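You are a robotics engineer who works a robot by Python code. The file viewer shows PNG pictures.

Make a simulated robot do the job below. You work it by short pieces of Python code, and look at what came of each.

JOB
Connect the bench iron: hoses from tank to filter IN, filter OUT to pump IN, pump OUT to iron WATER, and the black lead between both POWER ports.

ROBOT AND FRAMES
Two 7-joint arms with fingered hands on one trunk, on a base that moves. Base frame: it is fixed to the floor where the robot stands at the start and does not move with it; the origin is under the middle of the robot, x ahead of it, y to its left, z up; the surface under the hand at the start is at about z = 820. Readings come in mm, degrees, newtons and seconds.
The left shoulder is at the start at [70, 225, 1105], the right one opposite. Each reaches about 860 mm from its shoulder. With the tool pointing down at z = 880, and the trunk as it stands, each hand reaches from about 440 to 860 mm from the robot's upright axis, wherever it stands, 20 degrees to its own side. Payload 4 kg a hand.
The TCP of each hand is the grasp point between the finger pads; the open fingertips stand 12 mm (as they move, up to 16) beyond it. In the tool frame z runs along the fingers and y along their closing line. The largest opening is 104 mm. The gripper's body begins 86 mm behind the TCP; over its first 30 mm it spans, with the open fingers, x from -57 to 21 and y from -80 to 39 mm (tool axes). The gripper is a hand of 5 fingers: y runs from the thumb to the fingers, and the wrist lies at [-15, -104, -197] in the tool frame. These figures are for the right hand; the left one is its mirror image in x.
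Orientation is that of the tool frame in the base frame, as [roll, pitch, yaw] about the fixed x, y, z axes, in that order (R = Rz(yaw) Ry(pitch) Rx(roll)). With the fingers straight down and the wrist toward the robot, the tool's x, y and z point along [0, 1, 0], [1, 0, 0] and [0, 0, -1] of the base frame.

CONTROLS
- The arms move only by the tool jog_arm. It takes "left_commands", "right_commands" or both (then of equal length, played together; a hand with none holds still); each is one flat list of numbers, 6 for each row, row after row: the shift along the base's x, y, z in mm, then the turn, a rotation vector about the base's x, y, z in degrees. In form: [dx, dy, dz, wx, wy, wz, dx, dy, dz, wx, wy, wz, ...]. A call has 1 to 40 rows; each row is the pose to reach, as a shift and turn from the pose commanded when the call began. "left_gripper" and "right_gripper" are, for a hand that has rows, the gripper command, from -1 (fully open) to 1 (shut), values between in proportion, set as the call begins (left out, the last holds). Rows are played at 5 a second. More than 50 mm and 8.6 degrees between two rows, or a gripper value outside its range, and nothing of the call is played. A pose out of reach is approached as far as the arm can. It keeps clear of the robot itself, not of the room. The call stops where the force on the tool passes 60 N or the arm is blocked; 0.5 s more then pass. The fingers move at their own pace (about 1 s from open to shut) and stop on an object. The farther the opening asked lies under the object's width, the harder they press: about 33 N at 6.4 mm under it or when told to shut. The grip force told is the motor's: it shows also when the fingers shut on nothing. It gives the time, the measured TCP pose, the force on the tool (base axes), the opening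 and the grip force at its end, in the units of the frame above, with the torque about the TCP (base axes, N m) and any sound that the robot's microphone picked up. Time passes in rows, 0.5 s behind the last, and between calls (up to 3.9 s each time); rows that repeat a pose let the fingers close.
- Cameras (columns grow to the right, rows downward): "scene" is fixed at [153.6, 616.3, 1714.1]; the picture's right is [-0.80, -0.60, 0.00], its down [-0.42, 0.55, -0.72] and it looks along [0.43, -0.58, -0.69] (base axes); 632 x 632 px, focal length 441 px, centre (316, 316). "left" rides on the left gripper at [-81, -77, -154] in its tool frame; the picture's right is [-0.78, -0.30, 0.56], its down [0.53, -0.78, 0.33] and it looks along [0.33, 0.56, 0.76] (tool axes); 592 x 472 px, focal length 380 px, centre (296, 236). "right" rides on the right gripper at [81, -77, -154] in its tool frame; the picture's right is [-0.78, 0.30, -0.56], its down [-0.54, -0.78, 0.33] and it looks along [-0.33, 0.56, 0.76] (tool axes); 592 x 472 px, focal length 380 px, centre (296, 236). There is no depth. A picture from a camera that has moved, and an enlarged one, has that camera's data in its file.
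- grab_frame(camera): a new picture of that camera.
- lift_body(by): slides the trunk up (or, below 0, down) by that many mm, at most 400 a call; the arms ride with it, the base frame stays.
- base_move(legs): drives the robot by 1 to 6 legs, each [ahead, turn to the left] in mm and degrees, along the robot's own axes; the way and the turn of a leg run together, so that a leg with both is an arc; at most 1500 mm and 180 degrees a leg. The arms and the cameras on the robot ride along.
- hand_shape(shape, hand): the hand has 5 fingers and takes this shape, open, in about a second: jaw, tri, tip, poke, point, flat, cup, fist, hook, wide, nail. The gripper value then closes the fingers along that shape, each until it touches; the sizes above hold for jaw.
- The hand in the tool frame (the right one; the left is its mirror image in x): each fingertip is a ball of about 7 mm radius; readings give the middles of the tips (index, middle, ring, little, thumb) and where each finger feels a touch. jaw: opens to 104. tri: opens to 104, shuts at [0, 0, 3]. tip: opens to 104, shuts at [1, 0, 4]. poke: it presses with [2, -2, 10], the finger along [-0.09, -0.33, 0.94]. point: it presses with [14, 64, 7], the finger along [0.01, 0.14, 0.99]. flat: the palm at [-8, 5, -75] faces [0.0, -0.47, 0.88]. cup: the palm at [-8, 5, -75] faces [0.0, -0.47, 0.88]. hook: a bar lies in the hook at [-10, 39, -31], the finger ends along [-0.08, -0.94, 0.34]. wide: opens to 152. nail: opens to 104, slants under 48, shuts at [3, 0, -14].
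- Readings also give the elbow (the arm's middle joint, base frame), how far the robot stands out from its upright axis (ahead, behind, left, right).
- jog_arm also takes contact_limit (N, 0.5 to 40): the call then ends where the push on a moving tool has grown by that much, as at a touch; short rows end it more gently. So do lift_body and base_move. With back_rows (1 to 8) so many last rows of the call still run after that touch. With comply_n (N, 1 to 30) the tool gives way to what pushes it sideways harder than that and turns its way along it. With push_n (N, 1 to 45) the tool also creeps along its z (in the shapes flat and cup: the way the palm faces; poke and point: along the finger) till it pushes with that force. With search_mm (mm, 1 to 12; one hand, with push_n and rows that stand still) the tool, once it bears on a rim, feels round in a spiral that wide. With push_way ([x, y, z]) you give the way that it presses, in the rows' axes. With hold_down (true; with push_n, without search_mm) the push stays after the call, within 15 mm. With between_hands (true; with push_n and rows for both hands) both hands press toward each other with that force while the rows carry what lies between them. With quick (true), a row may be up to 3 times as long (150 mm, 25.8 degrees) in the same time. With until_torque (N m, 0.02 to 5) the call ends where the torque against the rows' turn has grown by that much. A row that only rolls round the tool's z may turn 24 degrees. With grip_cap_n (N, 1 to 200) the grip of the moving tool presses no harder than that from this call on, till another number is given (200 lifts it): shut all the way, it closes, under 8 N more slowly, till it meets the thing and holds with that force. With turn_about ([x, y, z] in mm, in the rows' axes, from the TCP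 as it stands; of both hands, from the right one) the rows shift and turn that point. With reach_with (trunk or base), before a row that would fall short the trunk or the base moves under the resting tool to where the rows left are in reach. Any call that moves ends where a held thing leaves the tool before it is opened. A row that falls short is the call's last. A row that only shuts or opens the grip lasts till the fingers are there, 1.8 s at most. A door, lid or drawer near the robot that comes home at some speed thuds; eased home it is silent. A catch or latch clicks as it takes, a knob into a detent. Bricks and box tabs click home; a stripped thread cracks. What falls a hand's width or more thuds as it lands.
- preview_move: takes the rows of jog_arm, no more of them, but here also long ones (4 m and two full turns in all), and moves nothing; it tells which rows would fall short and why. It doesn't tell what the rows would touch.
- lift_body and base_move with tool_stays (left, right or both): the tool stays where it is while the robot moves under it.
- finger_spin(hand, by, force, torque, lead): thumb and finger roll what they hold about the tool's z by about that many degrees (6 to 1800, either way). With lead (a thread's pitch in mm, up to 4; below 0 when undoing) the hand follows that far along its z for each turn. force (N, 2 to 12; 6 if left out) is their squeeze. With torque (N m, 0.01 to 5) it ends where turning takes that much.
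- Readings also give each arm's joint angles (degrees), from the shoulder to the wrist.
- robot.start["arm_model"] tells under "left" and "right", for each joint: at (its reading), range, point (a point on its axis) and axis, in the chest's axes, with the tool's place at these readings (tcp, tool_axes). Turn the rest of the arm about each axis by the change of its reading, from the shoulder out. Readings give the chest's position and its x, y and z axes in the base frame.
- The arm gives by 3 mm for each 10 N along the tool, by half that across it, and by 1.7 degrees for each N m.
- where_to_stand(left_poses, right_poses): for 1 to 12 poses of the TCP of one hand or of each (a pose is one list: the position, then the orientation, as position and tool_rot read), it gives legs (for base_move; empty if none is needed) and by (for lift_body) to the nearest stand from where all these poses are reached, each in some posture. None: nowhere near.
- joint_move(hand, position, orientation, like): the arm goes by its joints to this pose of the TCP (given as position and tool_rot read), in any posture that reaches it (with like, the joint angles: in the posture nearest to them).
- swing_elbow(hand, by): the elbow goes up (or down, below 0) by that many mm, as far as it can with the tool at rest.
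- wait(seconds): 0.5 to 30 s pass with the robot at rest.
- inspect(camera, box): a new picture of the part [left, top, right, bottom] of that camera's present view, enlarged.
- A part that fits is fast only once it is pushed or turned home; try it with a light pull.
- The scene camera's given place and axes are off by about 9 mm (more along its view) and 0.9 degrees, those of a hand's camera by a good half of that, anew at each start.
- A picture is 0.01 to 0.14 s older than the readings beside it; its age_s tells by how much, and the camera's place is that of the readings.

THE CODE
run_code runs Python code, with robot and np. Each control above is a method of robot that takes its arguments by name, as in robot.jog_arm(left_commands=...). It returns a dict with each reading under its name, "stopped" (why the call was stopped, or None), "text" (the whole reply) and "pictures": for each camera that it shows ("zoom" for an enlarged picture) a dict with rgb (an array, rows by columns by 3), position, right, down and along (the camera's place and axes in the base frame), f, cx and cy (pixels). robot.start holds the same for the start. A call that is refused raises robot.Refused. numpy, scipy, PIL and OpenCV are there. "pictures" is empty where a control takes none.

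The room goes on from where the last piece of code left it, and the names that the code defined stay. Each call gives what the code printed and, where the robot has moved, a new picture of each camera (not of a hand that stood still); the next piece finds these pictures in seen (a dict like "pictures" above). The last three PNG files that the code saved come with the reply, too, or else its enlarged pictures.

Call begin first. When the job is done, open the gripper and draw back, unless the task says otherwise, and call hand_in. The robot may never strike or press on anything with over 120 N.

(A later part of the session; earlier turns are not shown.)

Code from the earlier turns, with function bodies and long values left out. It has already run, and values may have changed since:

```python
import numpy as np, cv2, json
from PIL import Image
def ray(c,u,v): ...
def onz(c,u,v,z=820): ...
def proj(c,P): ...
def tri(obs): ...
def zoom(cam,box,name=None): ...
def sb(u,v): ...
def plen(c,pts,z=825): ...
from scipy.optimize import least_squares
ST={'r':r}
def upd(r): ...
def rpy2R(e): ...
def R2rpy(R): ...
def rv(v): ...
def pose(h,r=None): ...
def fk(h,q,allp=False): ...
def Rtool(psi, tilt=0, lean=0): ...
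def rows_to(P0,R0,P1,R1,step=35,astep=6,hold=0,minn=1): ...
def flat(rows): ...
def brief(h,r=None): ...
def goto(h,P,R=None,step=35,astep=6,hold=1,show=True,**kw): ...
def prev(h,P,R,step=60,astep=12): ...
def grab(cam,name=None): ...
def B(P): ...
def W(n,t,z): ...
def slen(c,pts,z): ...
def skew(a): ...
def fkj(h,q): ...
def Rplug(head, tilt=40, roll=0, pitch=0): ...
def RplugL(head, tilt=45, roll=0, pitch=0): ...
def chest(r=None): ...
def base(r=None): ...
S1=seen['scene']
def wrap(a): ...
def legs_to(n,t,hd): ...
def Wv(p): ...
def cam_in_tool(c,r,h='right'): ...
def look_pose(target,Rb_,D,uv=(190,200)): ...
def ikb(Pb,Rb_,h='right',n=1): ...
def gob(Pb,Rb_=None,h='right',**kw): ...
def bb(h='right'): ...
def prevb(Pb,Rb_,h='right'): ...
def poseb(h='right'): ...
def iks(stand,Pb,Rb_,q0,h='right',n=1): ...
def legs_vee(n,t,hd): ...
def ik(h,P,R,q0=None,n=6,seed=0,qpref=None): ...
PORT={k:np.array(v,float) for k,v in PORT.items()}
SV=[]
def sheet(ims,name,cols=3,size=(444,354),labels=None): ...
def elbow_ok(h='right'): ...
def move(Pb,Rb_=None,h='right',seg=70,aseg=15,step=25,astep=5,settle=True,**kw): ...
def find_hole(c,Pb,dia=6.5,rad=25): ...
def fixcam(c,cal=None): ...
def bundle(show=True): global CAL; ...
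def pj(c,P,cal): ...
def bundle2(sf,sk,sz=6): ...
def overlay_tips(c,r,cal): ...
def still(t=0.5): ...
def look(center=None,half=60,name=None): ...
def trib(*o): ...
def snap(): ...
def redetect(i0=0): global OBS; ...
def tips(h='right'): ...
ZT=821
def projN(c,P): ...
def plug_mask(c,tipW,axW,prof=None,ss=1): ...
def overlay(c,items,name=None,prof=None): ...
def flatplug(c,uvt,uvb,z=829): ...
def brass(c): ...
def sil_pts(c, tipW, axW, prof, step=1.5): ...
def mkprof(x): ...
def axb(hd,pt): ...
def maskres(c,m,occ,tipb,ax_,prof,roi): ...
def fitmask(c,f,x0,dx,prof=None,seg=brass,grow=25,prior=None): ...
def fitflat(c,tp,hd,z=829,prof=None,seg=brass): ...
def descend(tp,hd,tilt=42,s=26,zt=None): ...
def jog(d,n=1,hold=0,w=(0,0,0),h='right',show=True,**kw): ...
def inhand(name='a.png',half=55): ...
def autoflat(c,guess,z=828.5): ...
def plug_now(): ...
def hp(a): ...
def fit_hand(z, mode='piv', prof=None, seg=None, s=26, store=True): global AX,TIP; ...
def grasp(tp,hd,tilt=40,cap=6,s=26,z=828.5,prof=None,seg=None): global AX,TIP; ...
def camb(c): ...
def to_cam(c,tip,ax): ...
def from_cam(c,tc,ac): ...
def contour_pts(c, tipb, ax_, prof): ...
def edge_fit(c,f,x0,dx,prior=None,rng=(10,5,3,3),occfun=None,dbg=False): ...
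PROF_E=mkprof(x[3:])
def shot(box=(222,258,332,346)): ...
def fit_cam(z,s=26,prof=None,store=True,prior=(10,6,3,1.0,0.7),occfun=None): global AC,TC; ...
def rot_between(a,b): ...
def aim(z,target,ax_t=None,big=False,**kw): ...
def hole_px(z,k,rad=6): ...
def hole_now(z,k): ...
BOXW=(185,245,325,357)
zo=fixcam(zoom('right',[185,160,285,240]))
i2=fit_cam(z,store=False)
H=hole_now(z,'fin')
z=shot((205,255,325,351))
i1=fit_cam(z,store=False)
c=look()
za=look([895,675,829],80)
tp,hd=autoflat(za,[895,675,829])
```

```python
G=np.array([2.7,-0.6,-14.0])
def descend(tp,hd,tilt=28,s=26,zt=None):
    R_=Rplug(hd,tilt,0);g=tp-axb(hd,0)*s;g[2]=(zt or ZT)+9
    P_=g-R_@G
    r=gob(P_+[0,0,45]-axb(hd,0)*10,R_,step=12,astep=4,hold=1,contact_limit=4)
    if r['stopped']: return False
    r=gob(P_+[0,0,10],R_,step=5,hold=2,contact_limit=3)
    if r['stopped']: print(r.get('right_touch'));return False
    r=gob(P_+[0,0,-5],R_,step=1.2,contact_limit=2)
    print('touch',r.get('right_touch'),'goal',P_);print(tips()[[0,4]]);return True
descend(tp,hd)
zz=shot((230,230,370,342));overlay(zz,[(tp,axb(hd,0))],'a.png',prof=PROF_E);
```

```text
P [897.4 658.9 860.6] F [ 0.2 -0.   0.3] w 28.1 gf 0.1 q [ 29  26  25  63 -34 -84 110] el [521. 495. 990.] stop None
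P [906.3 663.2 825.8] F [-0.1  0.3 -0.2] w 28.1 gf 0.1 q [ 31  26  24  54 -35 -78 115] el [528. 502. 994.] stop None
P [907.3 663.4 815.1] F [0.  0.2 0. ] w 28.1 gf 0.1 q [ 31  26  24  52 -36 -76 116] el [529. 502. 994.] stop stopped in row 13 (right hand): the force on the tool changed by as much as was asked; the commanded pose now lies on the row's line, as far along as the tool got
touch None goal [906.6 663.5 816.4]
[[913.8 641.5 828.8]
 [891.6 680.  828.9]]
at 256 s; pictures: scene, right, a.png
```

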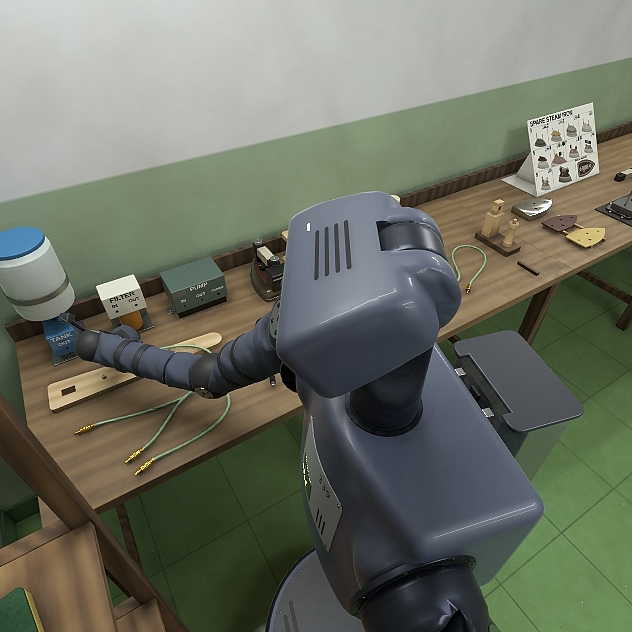

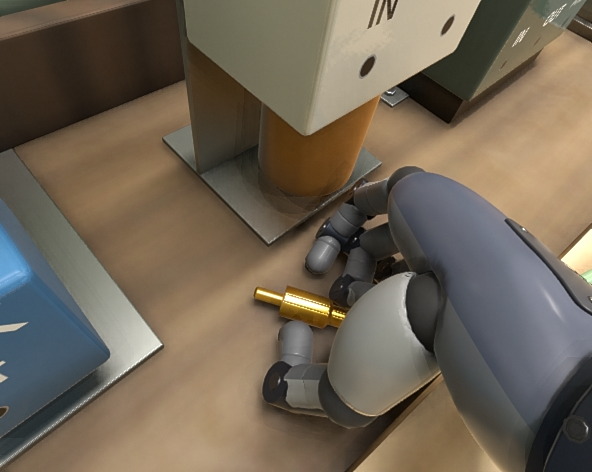

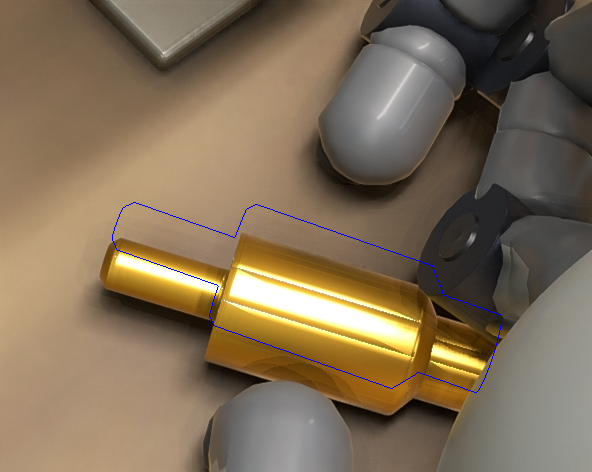

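```python
def flat_edge(z,tp,hd,zz_=828.5,prof=None,occfun=None):
    x,e,n=edge_fit(z,lambda x:(np.array([x[0],x[1],zz_]),axb(x[2],0),prof or PROF_E),[tp[0],tp[1],hd],[.15,.15,.4],occfun=occfun);print('edge fit',x,round(e,2),n)
    return np.array([x[0],x[1],zz_]),x[2]
tp,hd=fitflat(zz,B(onz(zz,104,262,828.5)),hd,828.5);tp,hd=flat_edge(zz,tp,hd)
P,R=poseb();d=(tp-axb(hd,0)*26)-(P+R@G);d[2]=0;print('shift',d)
jog([0,0,1.5],1,0);jog(d,3,1)
r=jog([0,0,0],1,3,push_n=3,push_way=[0,0,-1]);print(r.get('right_touch'))
r=jog([0,0,0],1,9,right_gripper=1,grip_cap_n=5,push_n=3,push_way=[0,0,-1]);print(r.get('right_touch'),r['right_fingertips'][0],r['right_fingertips'][4])
BOXN=(240,258,350,346)
z0=shot(BOXN);tp,hd=flat_edge(z0,*fitflat(z0,tp,hd,828.5));TC,AC=to_cam(z0,tp,axb(hd,0))
r=jog([0,0,7],3,2);print(r.get('right_touch'))
z1=shot(BOXN)
sheet([overlay(z0,[from_cam(z0,TC,AC)],prof=PROF_E),overlay(z1,[from_cam(z1,TC,AC)],prof=PROF_E)],'a.png',cols=2,size=(592,472))
```

```text
fit tip [922.2 678.7] head 32.9 err 184
edge fit [922.7 678.7  32. ] 0.59 394
shift [-2.8  3.1  0. ]
P [907.3 662.1 815.4] F [-1.5  0.7  1.1] w 28.0 gf 0.0 q [ 31  26  24  52 -36 -77 116] el [527. 503. 997.] stop None
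P [904.7 666.9 816.8] F [0.3 0.2 0. ] w 28.0 gf 0.1 q [ 32  26  24  52 -36 -77 116] el [527. 510. 999.] stop None
P [904.4 666.8 814.7] F [-0.  -0.6  0.9] w 28.1 gf 0.1 q [ 32  26  24  52 -36 -76 116] el [527. 510. 999.] stop None
[None, None, None, None, [-1.5, -23.7, -6.8]]
P [903.3 667.5 814.7] F [-0.2  0.1  3.2] w 5.3 gf 5.1 q [ 32  26  24  52 -36 -76 116] el [527. 510. 999.] stop None
[[1.7, 6.3, -11.4], None, None, None, [3.0, -11.2, -13.0]] [3.0, 8.0, -12.7] [3.3, -16.1, -14.2]
fit tip [921.2 680.6] head 28.1 err 278
edge fit [921.3 680.5  28. ] 0.56 390
P [904.9 666.8 819.4] F [ 0.1  0.1 -0.1] w 4.6 gf 2.9 q [ 32  26  24  53 -36 -77 116] el [527. 505. 994.] stop None
[[3.0, 3.7, -13.0], None, None, None, [2.8, -10.1, -12.9]]
at 263 s; pictures: scene, right, a.png
```

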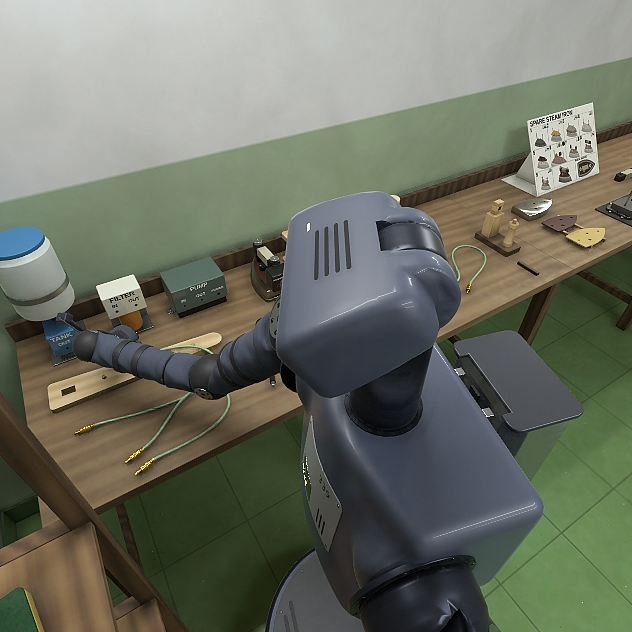

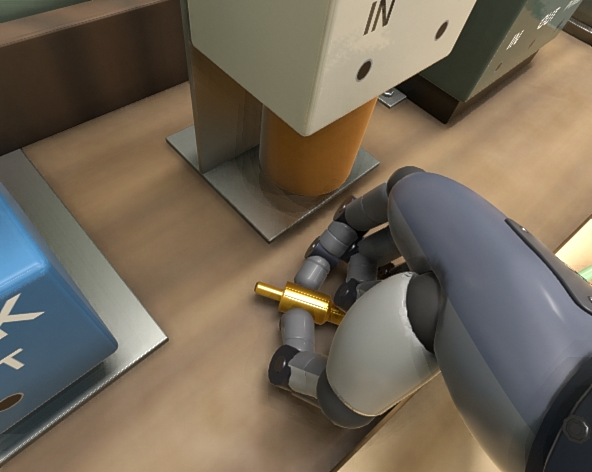

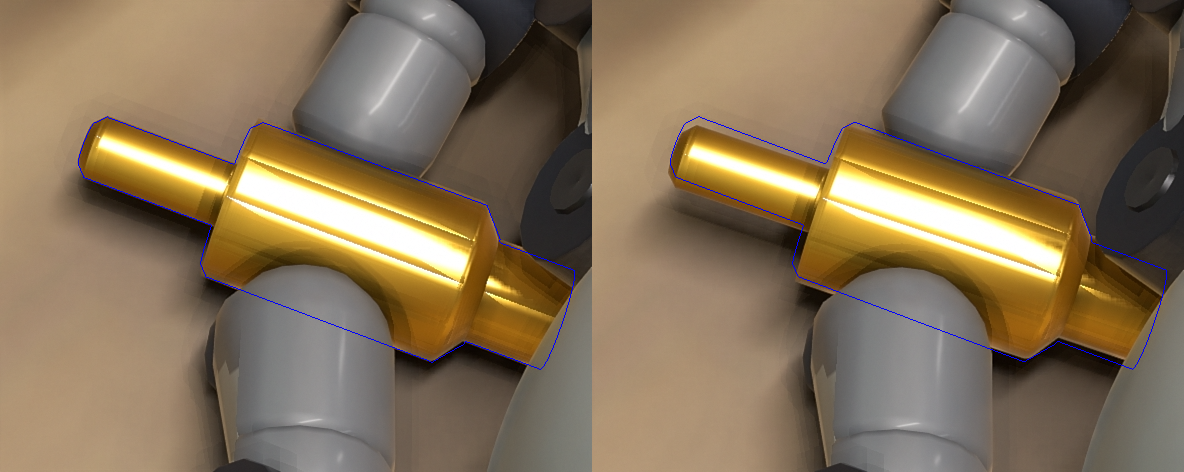

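```python
ims=[];lb=[]
for cap in [10,16,24]:
    r=jog([-3,0,2],2,6,right_gripper=1,grip_cap_n=cap);print(r.get('right_touch'),r['right_fingertips'][0],r['right_fingertips'][4])
    z=shot(BOXN);ims.append(overlay(z,[from_cam(z,TC,AC)],prof=PROF_E));lb.append('%d %.1f'%(cap,r['right_finger_force']))
    if r['stopped']: break
sheet(ims,'a.png',size=(592,472),labels=lb)
```

```text
P [899.9 666.9 821.9] F [-0.1  0.1 -0.2] w 4.6 gf 5.0 q [ 31  26  24  54 -36 -78 115] el [521. 502. 993.] stop None
[[4.3, 4.9, -11.6], None, None, None, [3.2, -10.2, -14.4]] [2.9, 8.8, -11.1] [3.4, -15.2, -12.8]
P [897.6 665.7 824.3] F [ 0.3 -0.3 -0.3] w 4.3 gf 7.5 q [ 30  25  24  56 -36 -79 115] el [516. 506. 991.] stop None
[[3.2, 5.2, -10.9], None, None, None, [2.5, -10.0, -14.9]] [2.9, 8.8, -11.1] [3.4, -15.2, -12.8]
P [896.  666.2 825.4] F [ 0.1 -0.2 -0.3] w 4.1 gf 10.8 q [ 30  25  25  57 -36 -80 114] el [521. 502. 991.] stop None
[[2.3, 4.9, -11.7], None, None, None, [2.4, -10.2, -15.1]] [2.9, 8.8, -11.1] [2.9, -14.7, -14.3]
at 270 s; pictures: scene, right, a.png
```

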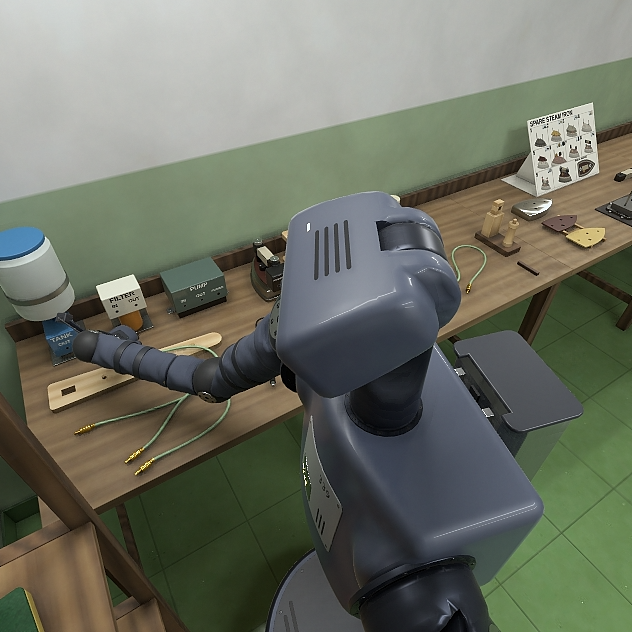

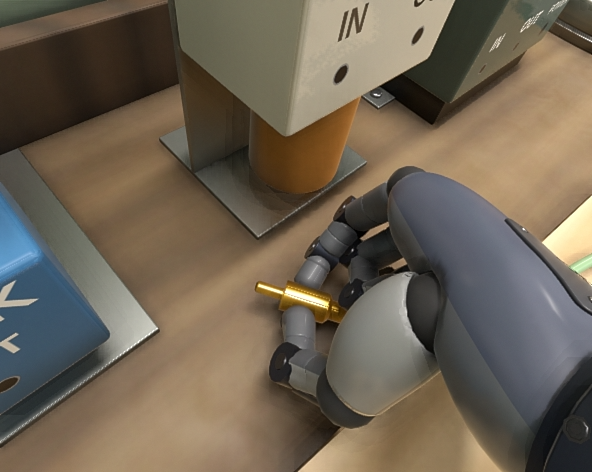

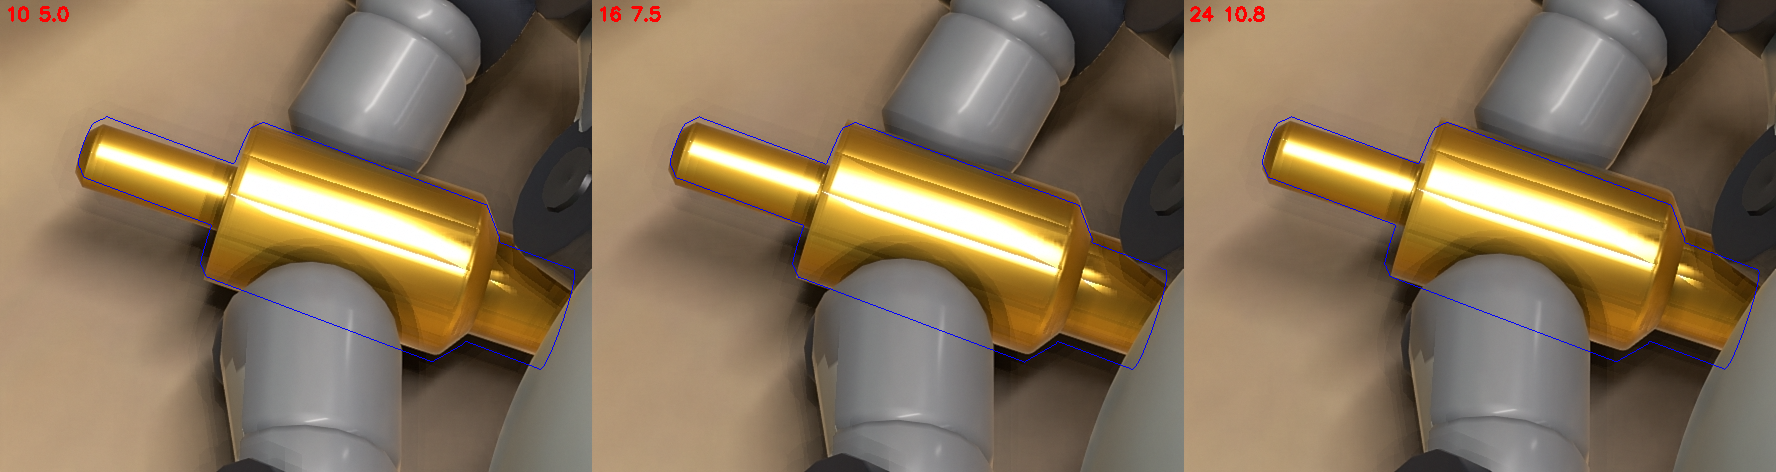

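```python
z=shot(BOXN);i0=fit_cam(z)
ok=move(poseb()[0]+[-12,-5,22],step=6)
if ok: ok=move([880,560,845],Rplug(10,28,0),step=8,astep=3)
if ok: ok=move([885,470,838],Rplug(0,28,0),step=8,astep=3)
z=shot(BOXN);i1=fit_cam(z)
sheet([i0,i1],'a.png',cols=2,size=(592,472))
```

```text
tip [914.5 679.3 838.2] head/pitch [28.8 -4.1] was [27.8 -0. ] shift [0.7 0.1 0.3] err 0.48 353
P [884.2 662.4 847. ] F [-0.5  0.3  0.1] w 4.1 gf 11.3 q [ 28  24  25  65 -35 -84 111] el [510. 495. 977.] stop None
P [881.4 561.1 846.2] F [-0.  -0.   0.1] w 4.1 gf 10.5 q [ 22  24  34  70 -40 -94 118] el [505. 468. 971.] stop None
P [885.  469.  838.2] F [ 0.1 -0.   0.1] w 4.1 gf 10.9 q [ 15  25  43  74 -38 -96 120] el [507. 432. 960.] stop None
tip [906.  473.3 851.9] head/pitch [2.1 0.8] was [-0.  -4.3] shift [-0. -0.  1.] err 0.38 358
at 280 s; pictures: scene, right, a.png
```

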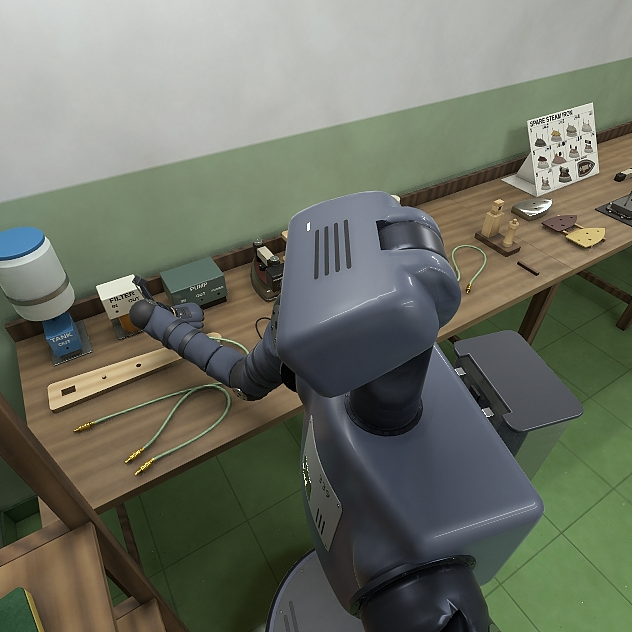

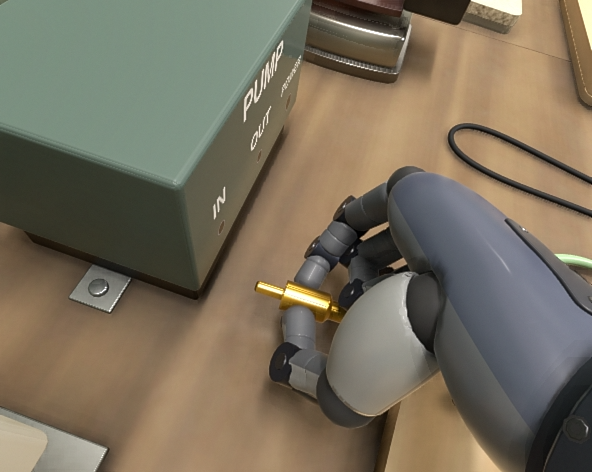

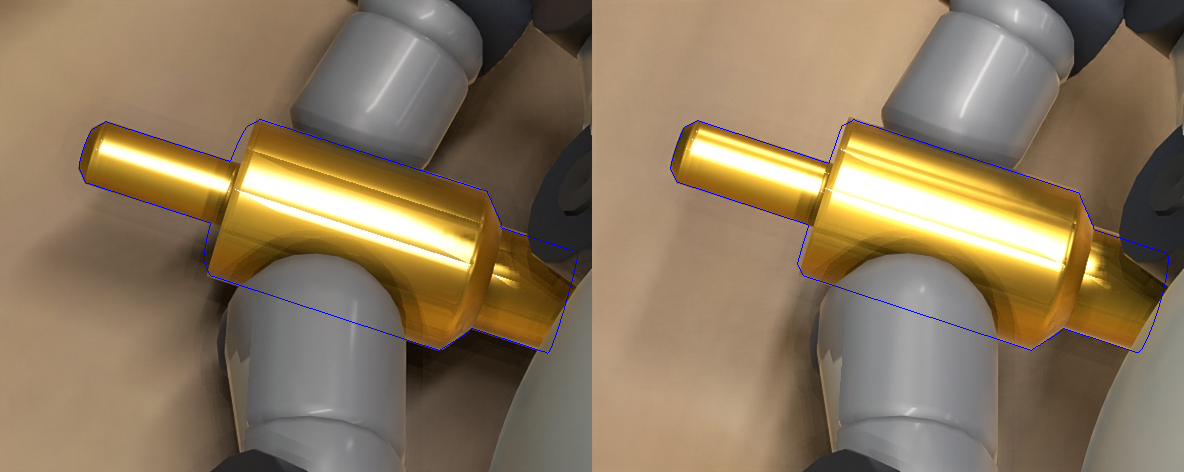

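```python
z=shot(BOXN)
aim(z,[926,430,853],None,big=True)
ref=shot(BOXN);ims=[overlay(ref,[from_cam(ref,TC,AC)],prof=PROF_E)];lb=['ref']
for k in range(11):
    r=jog([1.2,0,0],1,3,show=False);F=B(np.array(r['right_mean force']));z=fixcam(zoom('right',BOXN))
    print(k,from_cam(z,TC,AC)[0],F,r['right_gripper_width'],r['right_finger_force'],r['stopped'])
    if F[0]<-1 or r['stopped']: ims.append(overlay(z,[from_cam(z,TC,AC)],prof=PROF_E));lb.append('%d F %.1f'%(k,F[0]))
    if r['stopped'] or F[0]<-6: break
sheet(ims,'a.png',labels=lb)
```

```text
P [903.4 425.5 839.6] F [0.2 0.3 0.2] w 4.1 gf 10.6 q [ 12  28  47  73 -35 -93 117] el [515. 409. 959.] stop None
0 [926.6 427.9 853.2] [-0.1  0.1  0.1] 4.1 10.8 None
1 [928.6 429.2 854.2] [ 0.2 -0.2 -0.4] 4.1 10.6 None
2 [929.7 430.1 853.3] [ 0.2  0.3 -0.7] 4.1 10.8 None
3 [930.5 429.3 852.8] [-0.   0.2 -0.1] 4.1 10.4 None
4 [930.9 429.8 852.4] [-2.1 -0.1 -0.4] 3.9 23.8 None
5 [931.3 429.8 852.3] [-4.8  0.3 -0.8] 3.6 24.2 None
6 [931.3 429.7 852.3] [-6.   0.6 -0.2] 3.6 24.3 None
at 289 s; pictures: scene, right, a.png
```

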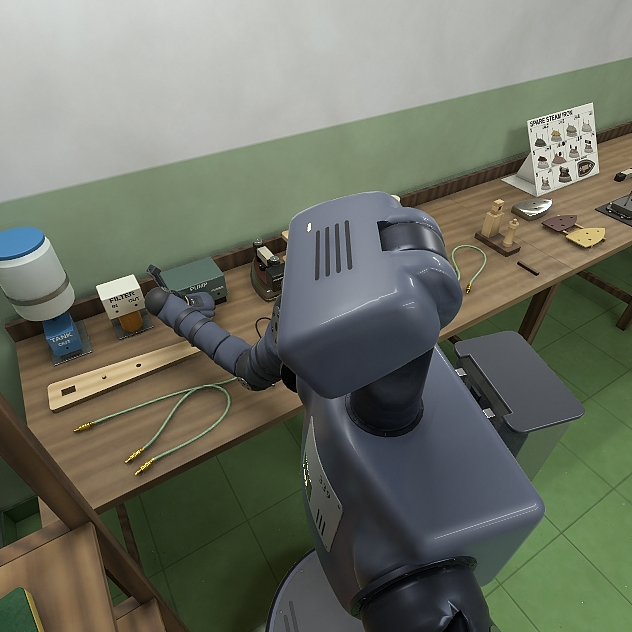

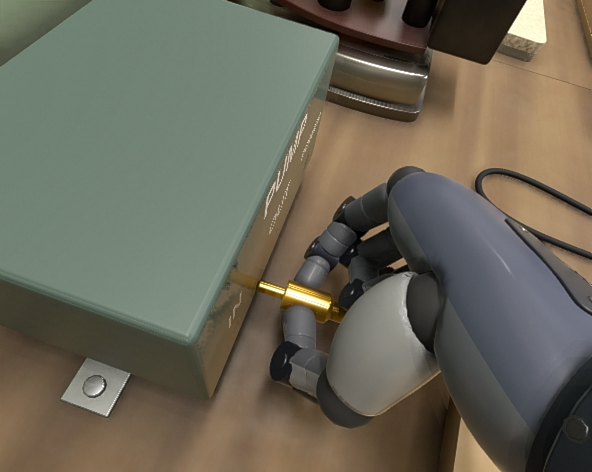

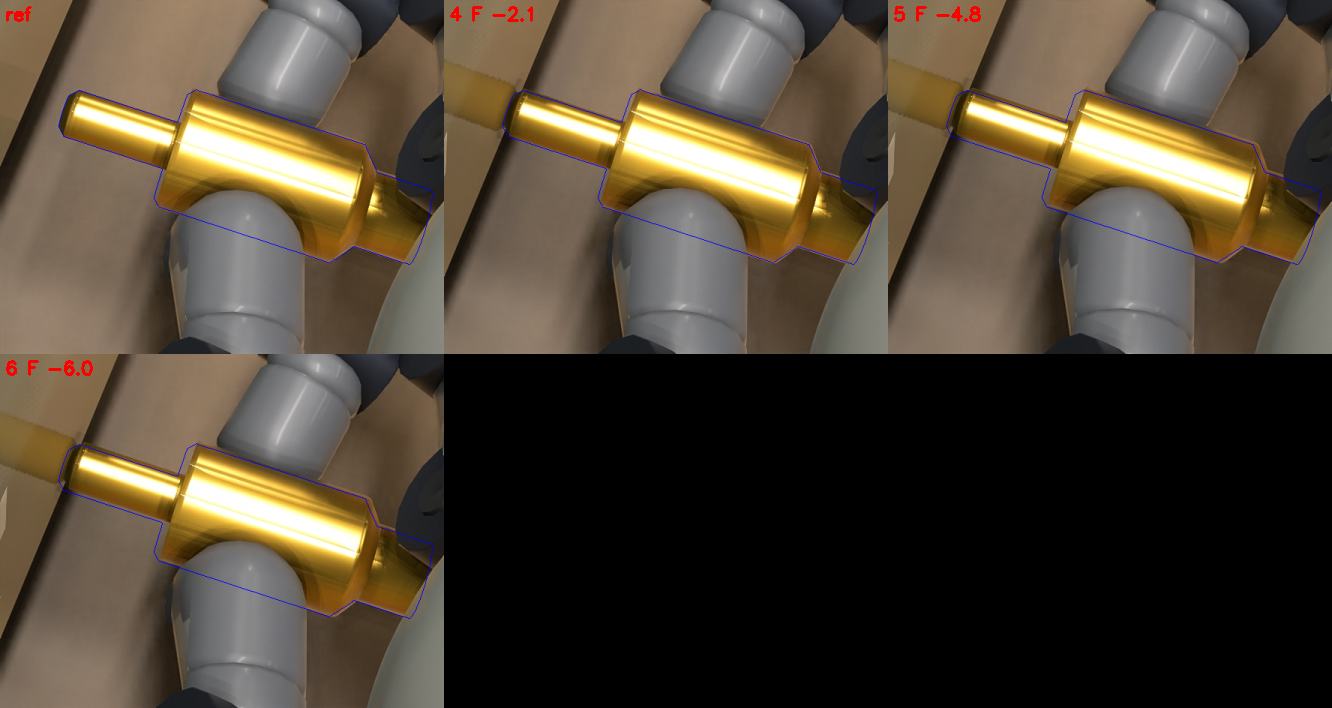

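```python
jog([-30,0,0],6,1)
def circ(c,im,n,t,z,r_,col):
    th=np.linspace(0,2*np.pi,60);P=np.array([Wv([n+r_*np.cos(a),t+r_*np.sin(a),z]) for a in th])
    if ((P-c['position'])@c['along']).min()<20: return
    cv2.polylines(im,[projN(c,P).round().astype(np.int32)],True,col,1)
# silhouette rays of the bottle's wall
cA=fixcam(SV[0]['c']);cB=fixcam(SV[1]['c'])
rays=[ray(cA,137,55),ray(cA,146,8),ray(cA,255,103),ray(cA,296,12),ray(cB,179,80),ray(cB,20,80),ray(cB,5,25)]
def res(x):
    out=[]
    for p,d in rays:
        p=B(p)[:2];d=B(d)[:2];d/=np.linalg.norm(d);q=x[:2]-p;out.append(abs(d[0]*q[1]-d[1]*q[0])-x[2])
    return out
s=least_squares(res,[975,775,65.]);print(s.x,s.fun);BOT=s.x
ims=[]
for c in [cA,cB,S1]:
    im=c['rgb'].copy()
    for zz_,col in [(940,(255,0,0)),(960,(0,255,0)),(980,(0,0,255)),(1120,(255,0,255))]: circ(c,im,BOT[0],BOT[1],zz_,BOT[2],col)
    ims.append(im[:472,:592] if c is not S1 else cv2.resize(im[200:400,0:250],(592,472)))
sheet(ims,'a.png',size=(592,472))
```

```text
P [883.6 425.  839. ] F [-0.7 -0.1 -0.3] w 3.3 gf 11.0 q [  9  25  47  79 -35 -96 117] el [500. 400. 951.] stop None
[1004.5  778.1   69.5] [-1.7  1.7  2.4 -2.2 -0.2  0.7 -0.7]
at 291 s; pictures: scene, right, a.png
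```

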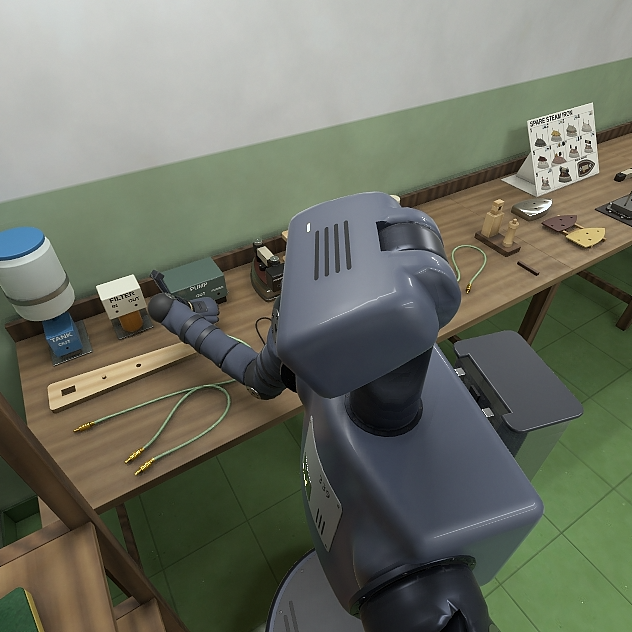

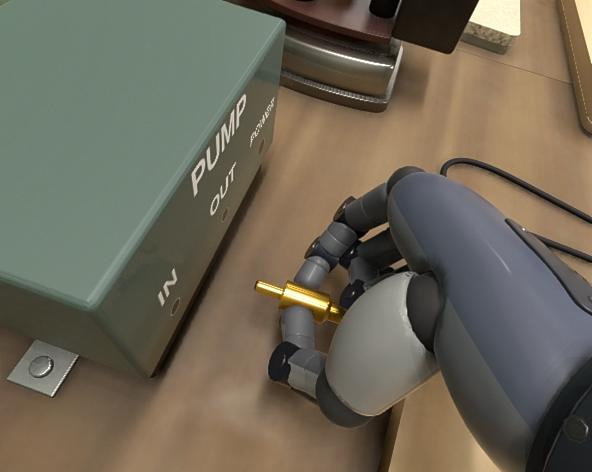

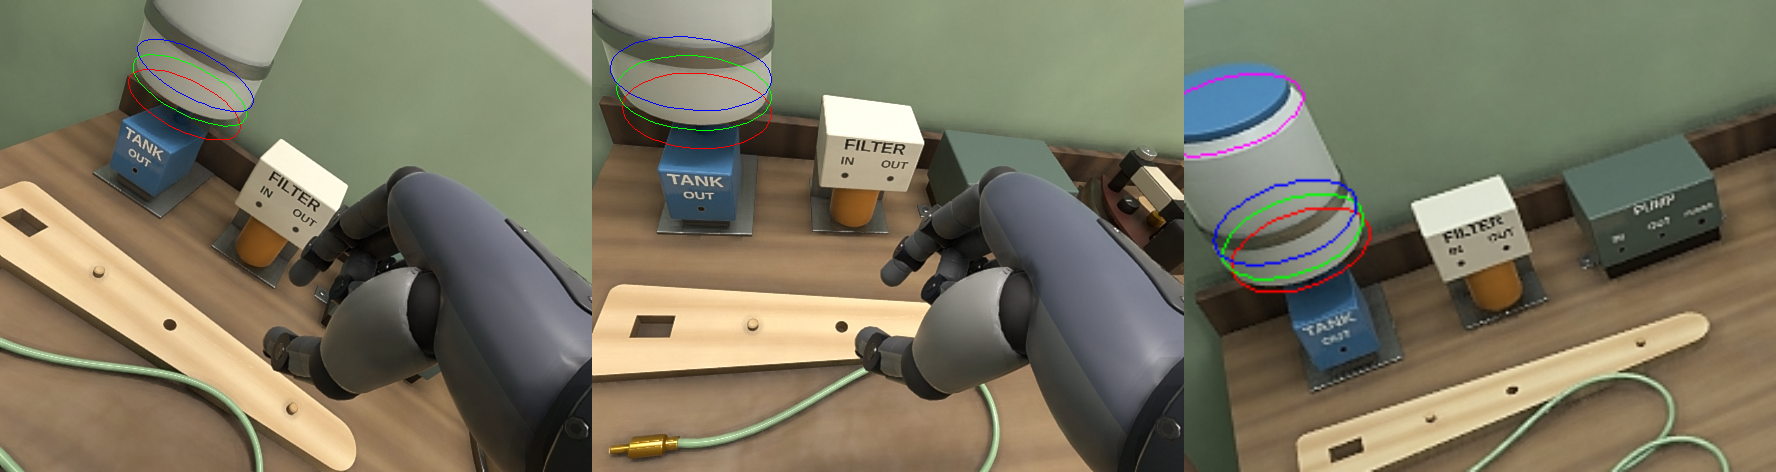

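```python
ok=move([860,480,900],Rplug(0,28,8),step=10,astep=3)
if ok: ok=move([865,628,912],Rplug(-1,28,16),step=10,astep=3)
z=shot(BOXN);i1=fit_cam(z,prior=(10,2,3,1,0.5))
zh=look(PORT['fin'],50);H=hole_now(zh,'fin')
sheet([i1,zh['rgb']],'a.png',cols=2,size=(592,472))
```

```text
P [860.3 480.3 897.8] F [ 0.2 -0.1 -0.2] w 3.3 gf 11.2 q [  16   24   46   90  -35 -105  113] el [501. 435. 954.] stop None
P [867.1 628.5 912.6] F [0.1 0.2 0.2] w 3.8 gf 10.4 q [  35   22   35   73  -37 -104  126] el [516. 524. 996.] stop None
tip [888.  629.2 927. ] head/pitch [1.4 2.5] was [0.8 1.5] shift [-0.1 -0.1  0.1] err 0.45 389
fin on its height [929.7 631.  926.3] known [930.6 630.5 926.3] dia 7.15
at 300 s; pictures: scene, right, a.png
```

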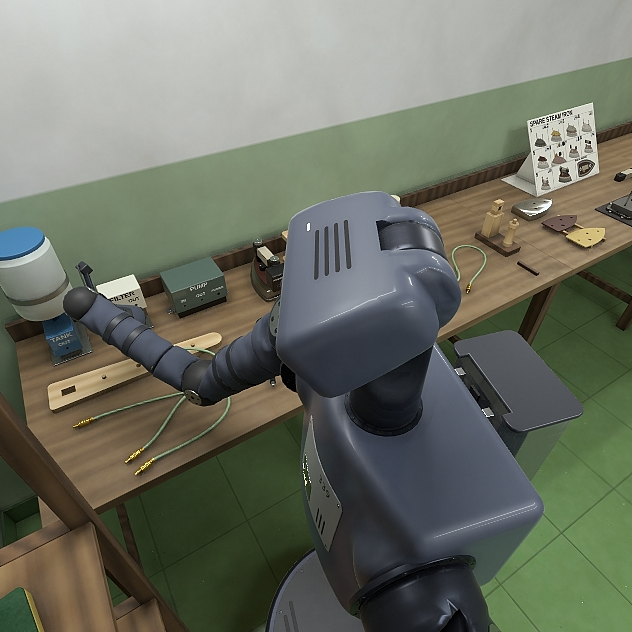

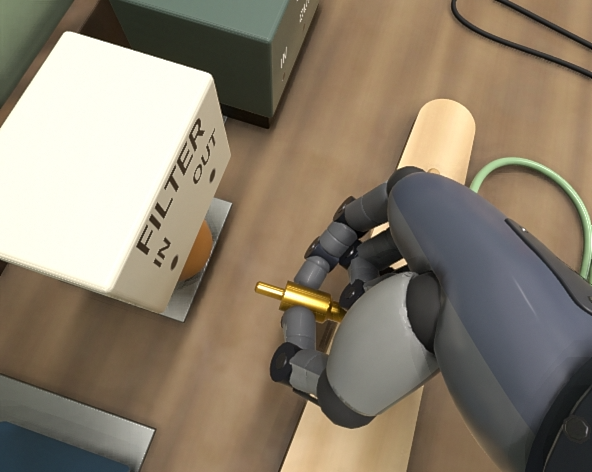

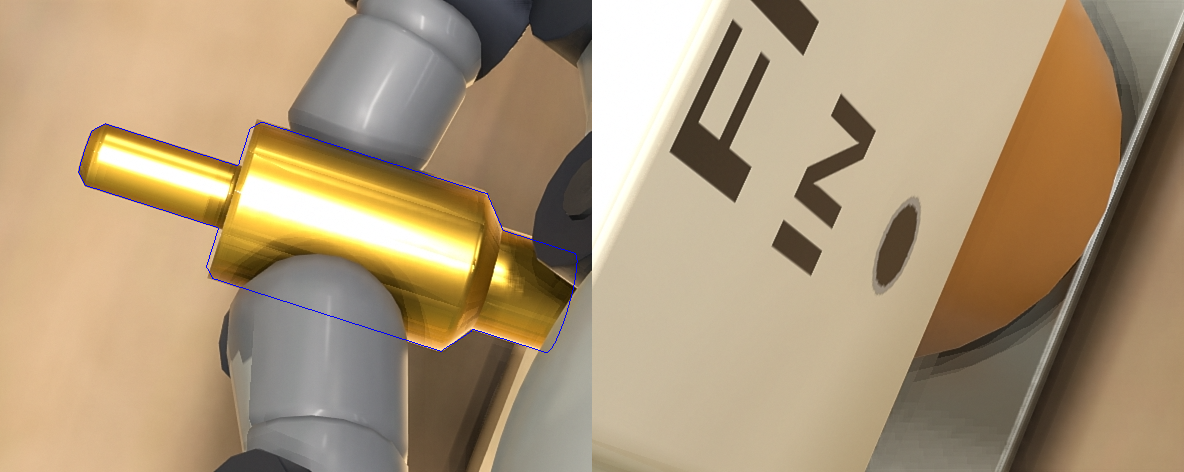

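```python
def tipnow():
    z=fixcam(zoom('right',BOXN));return z,from_cam(z,TC,AC)
def feed(n,step=1.0,fmax=3,verbose=True):
    for k in range(n):
        r=jog([step,0,0],1,3,show=False);F=B(np.array(r['right_mean force']));z,(t_,a_)=tipnow()
        snd=[l for l in r['text'].split('\n') if 'sound' in l or 'click' in l or 'heard' in l]
        if verbose: print(k,t_,F,r['right_gripper_width'],r['right_finger_force'],r['stopped'] or '',snd or '')
        if r['stopped'] or F[0]<-fmax or np.hypot(F[1],F[2])>fmax+2: break
    return z,t_,F
z=shot(BOXN);aim(z,[912,630.6,927.3],axb(0,1.0))
z=shot((195,245,335,357));H=hole_now(z,'fin');print(from_cam(z,TC,AC));i1=overlay(z,[from_cam(z,TC,AC)],prof=PROF_E)
aim(z,[924,H[1],927.3],None)
z,t_,F=feed(10)
sheet([i1,overlay(z,[from_cam(z,TC,AC)],prof=PROF_E)],'a.png',cols=2,size=(592,472))
```

```text
P [889.9 629.2 914.1] F [-0.3 -0.2  0.1] w 3.8 gf 10.9 q [  39   26   35   64  -37 -102  127] el [ 536.  532. 1019.] stop None
hole not found
(array([911.4, 628.2, 927.8]), array([1., 0., 0.]))
Traceback (most recent call last):
  File "code56", line 13, in <module>
    aim(z,[924,H[1],927.3],None)
               ~^^^
TypeError: 'NoneType' object is not subscriptable
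at 302 s; pictures: scene, right, 429_zoom.png, 432_zoom.png
```

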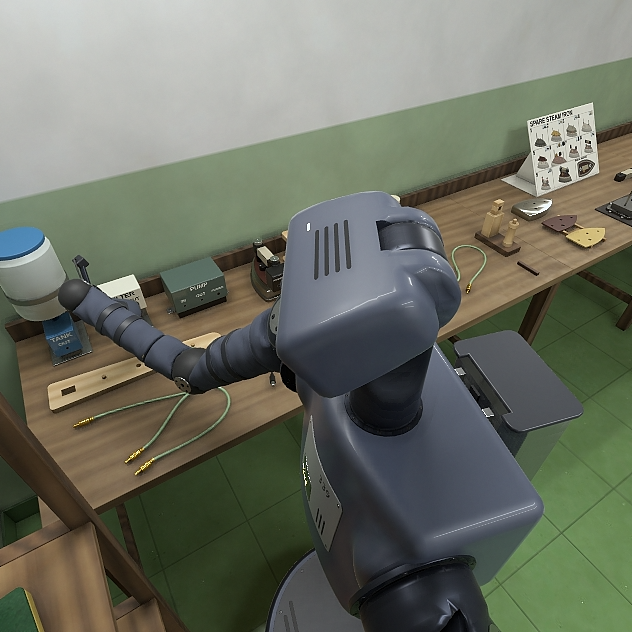

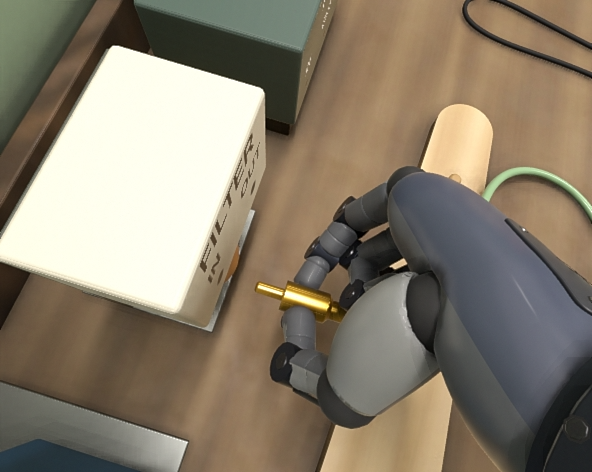

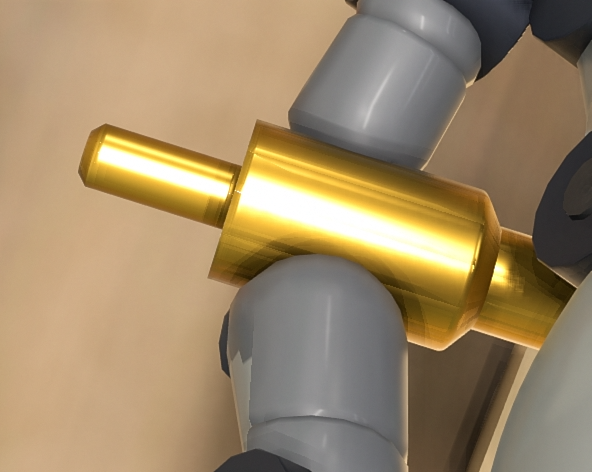

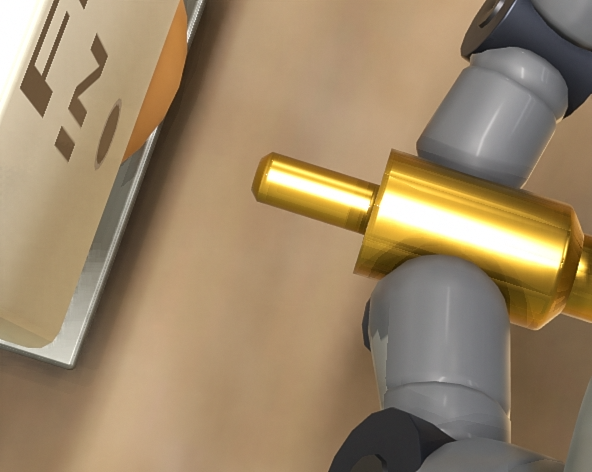

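```python
H=B(onz(z,108.5,135,927.3));print(H,from_cam(z,TC,AC)[0],hp(from_cam(z,TC,AC)[1]))
aim(z,[923,H[1],927.3],None)
z,t_,F=feed(11)
overlay(z,[from_cam(z,TC,AC)],'a.png',prof=PROF_E);
```

```text
[929.2 629.  927.3] [911.4 628.2 927.8] (np.float64(0.05773151533416455), np.float64(1.2189929504804413))
P [901.9 630.6 911.8] F [0.2 0.2 0.1] w 3.8 gf 10.5 q [  41   27   35   60  -37 -100  128] el [ 544.  533. 1030.] stop None
0 [925.3 630.6 926.9] [ 0.1 -0.  -0.2] 3.8 11.3  
1 [926.9 630.1 926.4] [ 0.1 -0.3  0.1] 3.8 10.1  
2 [927.4 631.1 927.9] [ 0.  -0.1 -0.1] 3.8 10.4  
3 [926.9 631.1 926.4] [ 0.3 -0.3  0. ] 3.8 10.6  
4 [929.  630.5 926.5] [ 0.1 -0.1 -0.1] 3.8 11.2  
5 [930.6 629.1 926.9] [0.3 0.3 0. ] 3.8 11.2  
6 [930.6 629.8 927.8] [-0.1  0.1 -0.3] 3.8 11.1  
7 [930.7 629.9 927.5] [ 0.1  0.1 -0.3] 3.8 11.0  
8 [932.1 629.  927.1] [-0.6  0.6  0.4] 3.8 10.4  
9 [933.5 629.6 927.2] [-2.1  0.6 -0.2] 3.8 10.2  
10 [934.  630.  926.4] [-2.3 -0.3 -0.2] 3.9 24.0
at 314 s; pictures: scene, right, a.png
```

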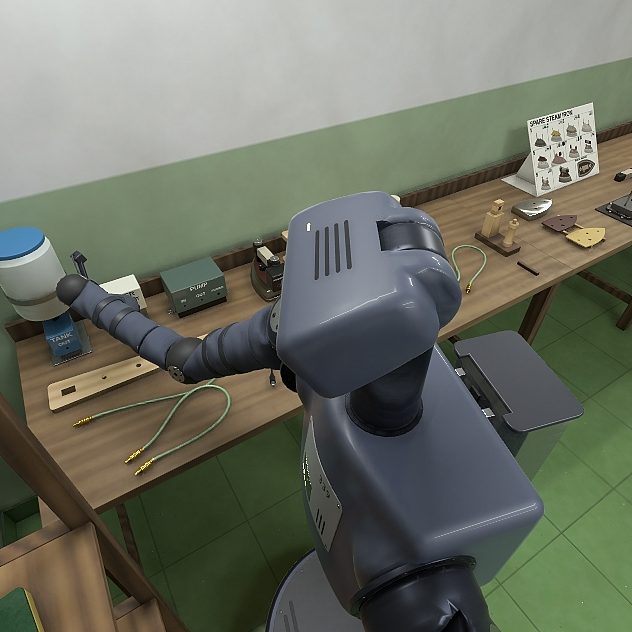

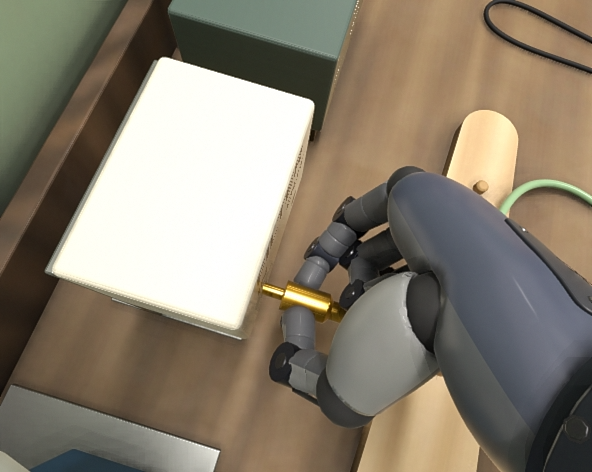

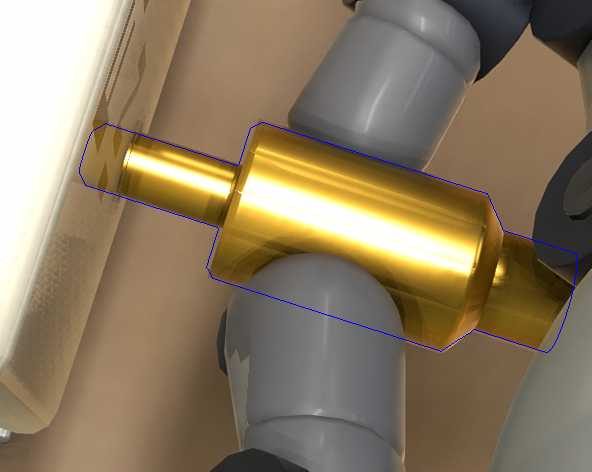

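```python
z,t_,F=feed(14,1.0,fmax=9)
overlay(z,[from_cam(z,TC,AC)],'a.png',prof=PROF_E);print(ST['r']['text'][-300:])
```

```text
0 [934.1 629.9 926.4] [-2.8  0.1 -0.7] 3.8 23.6  
1 [934.5 630.6 926.9] [-4.1 -0.  -0.3] 3.8 24.3  
2 [936.8 629.9 927.7] [-2.9 -0.1 -0.6] 3.8 24.2  
3 [936.3 630.1 926.4] [-3.1 -0.8 -0.8] 3.8 24.1  
4 [937.8 629.8 927.5] [-3.9 -0.3 -0.8] 3.6 24.1  
5 [939.2 629.4 926.6] [-4.2 -0.7 -1.1] 3.6 24.1  
6 [939.3 629.8 926.5] [-5.5 -0.1 -1.3] 3.6 24.0  
7 [939.8 630.3 927.2] [-6.9  0.1 -0.7] 3.6 24.0  
8 [940.  630.3 927.2] [-7.9 -0.4 -0.6] 3.6 23.7  
9 [940.1 629.7 926.6] [-8.9  0.1 -0.6] 3.6 23.8  
10 [940.5 629.8 926.6] [-10.4  -0.6  -1.1] 3.6 24.0  
 turn about the tool's z of: [60.0, -220.0]
trunk travel left (down, up): [-731.0, 209.0]
robot x, y, heading: [227.0, 306.3, 53.4]
stands out: [554.0, 270.0, 377.0, 735.0]
chest position: [228.5, 310.8, 1236.5]
chest axes: [[0.598, 0.8015, 0.0004], [-0.8015, 0.598, -0.0014], [-0.0013, 0.0005, 1.0]]
at 324 s; pictures: scene, right, a.png
```

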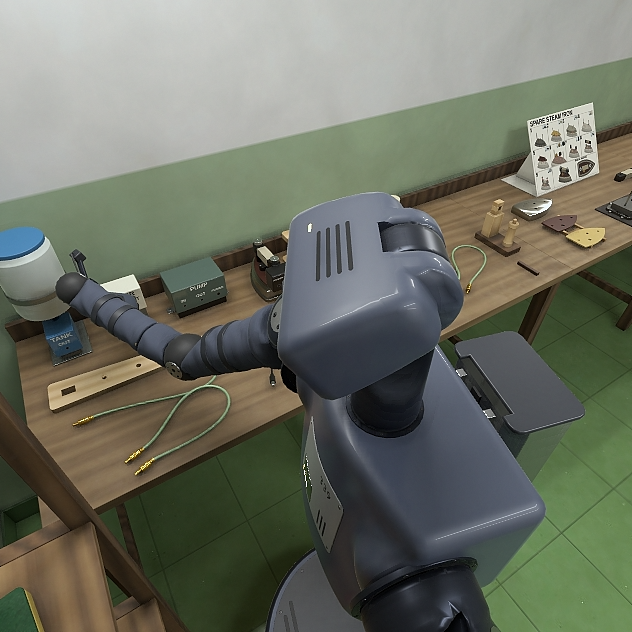

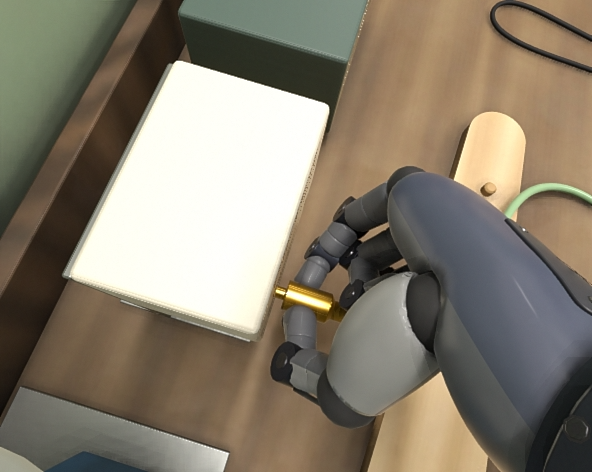

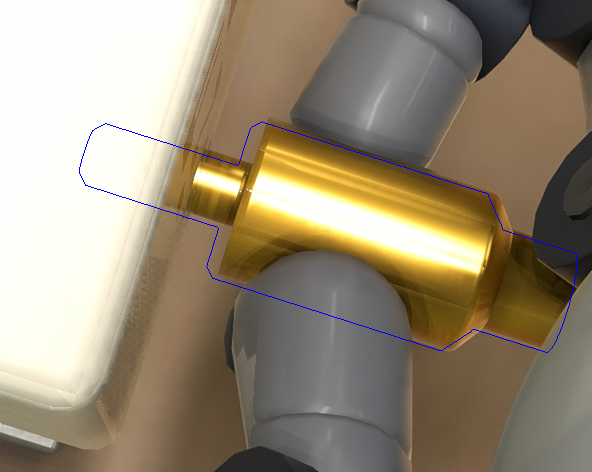

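```python
print(ST['r'].get('right_touch'))
z,t_,F=feed(8,1.0,fmax=16)
overlay(z,[from_cam(z,TC,AC)],'a.png',prof=PROF_E);print(ST['r'].get('right_touch'),[k for k in ST['r'].keys()])
```

```text
[[2.8, 4.3, -11.8], None, None, None, [4.6, -8.7, -13.1]]
0 [940.6 631.  927.8] [-11.4  -0.7  -0.3] 3.6 24.1  
1 [940.8 631.  927.8] [-12.1  -0.3  -0.5] 3.6 24.2  
2 [945.7 630.4 926.5] [-8.5 -0.2 -1.3] 3.3 24.5  ['heard: snap']
3 [946.  630.3 926.6] [-8.6  0.2 -0.9] 3.3 24.0  
4 [947.  629.5 926.7] [-12.    0.1  -1.5] 3.3 23.9  
5 [947.3 629.5 926.8] [-13.7   0.7  -1.3] 3.3 23.9  
6 [947.4 629.5 926.8] [-14.6   0.4  -0.9] 3.3 24.0  
7 [945.8 630.5 926.2] [-17.2  -0.3  -1.5] 3.5 23.5  
[[3.4, 4.9, -12.2], None, None, None, [4.3, -9.0, -12.9]] ['stopped', 'text', 'clock', 'left_position', 'left_tool_rot', 'left_contact_force', 'left_mean force', 'left_ft_torque', 'left_gripper_width', 'left_finger_force', 'left_shape', 'left_fingertips', 'left_joint angles', 'left_elbow', 'right_position', 'right_tool_rot', 'right_contact_force', 'right_mean force', 'right_ft_torque', 'right_gripper_width', 'right_finger_force', 'right_shape', 'right_fingertips', 'right_touch', 'right_joint angles', 'right_elbow', "right joints allow a turn about the tool's z of", 'trunk travel left (down, up)', 'robot x, y, heading', 'stands out', 'chest position', 'chest axes', 'pictures']
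at 331 s; pictures: scene, right, a.png
```

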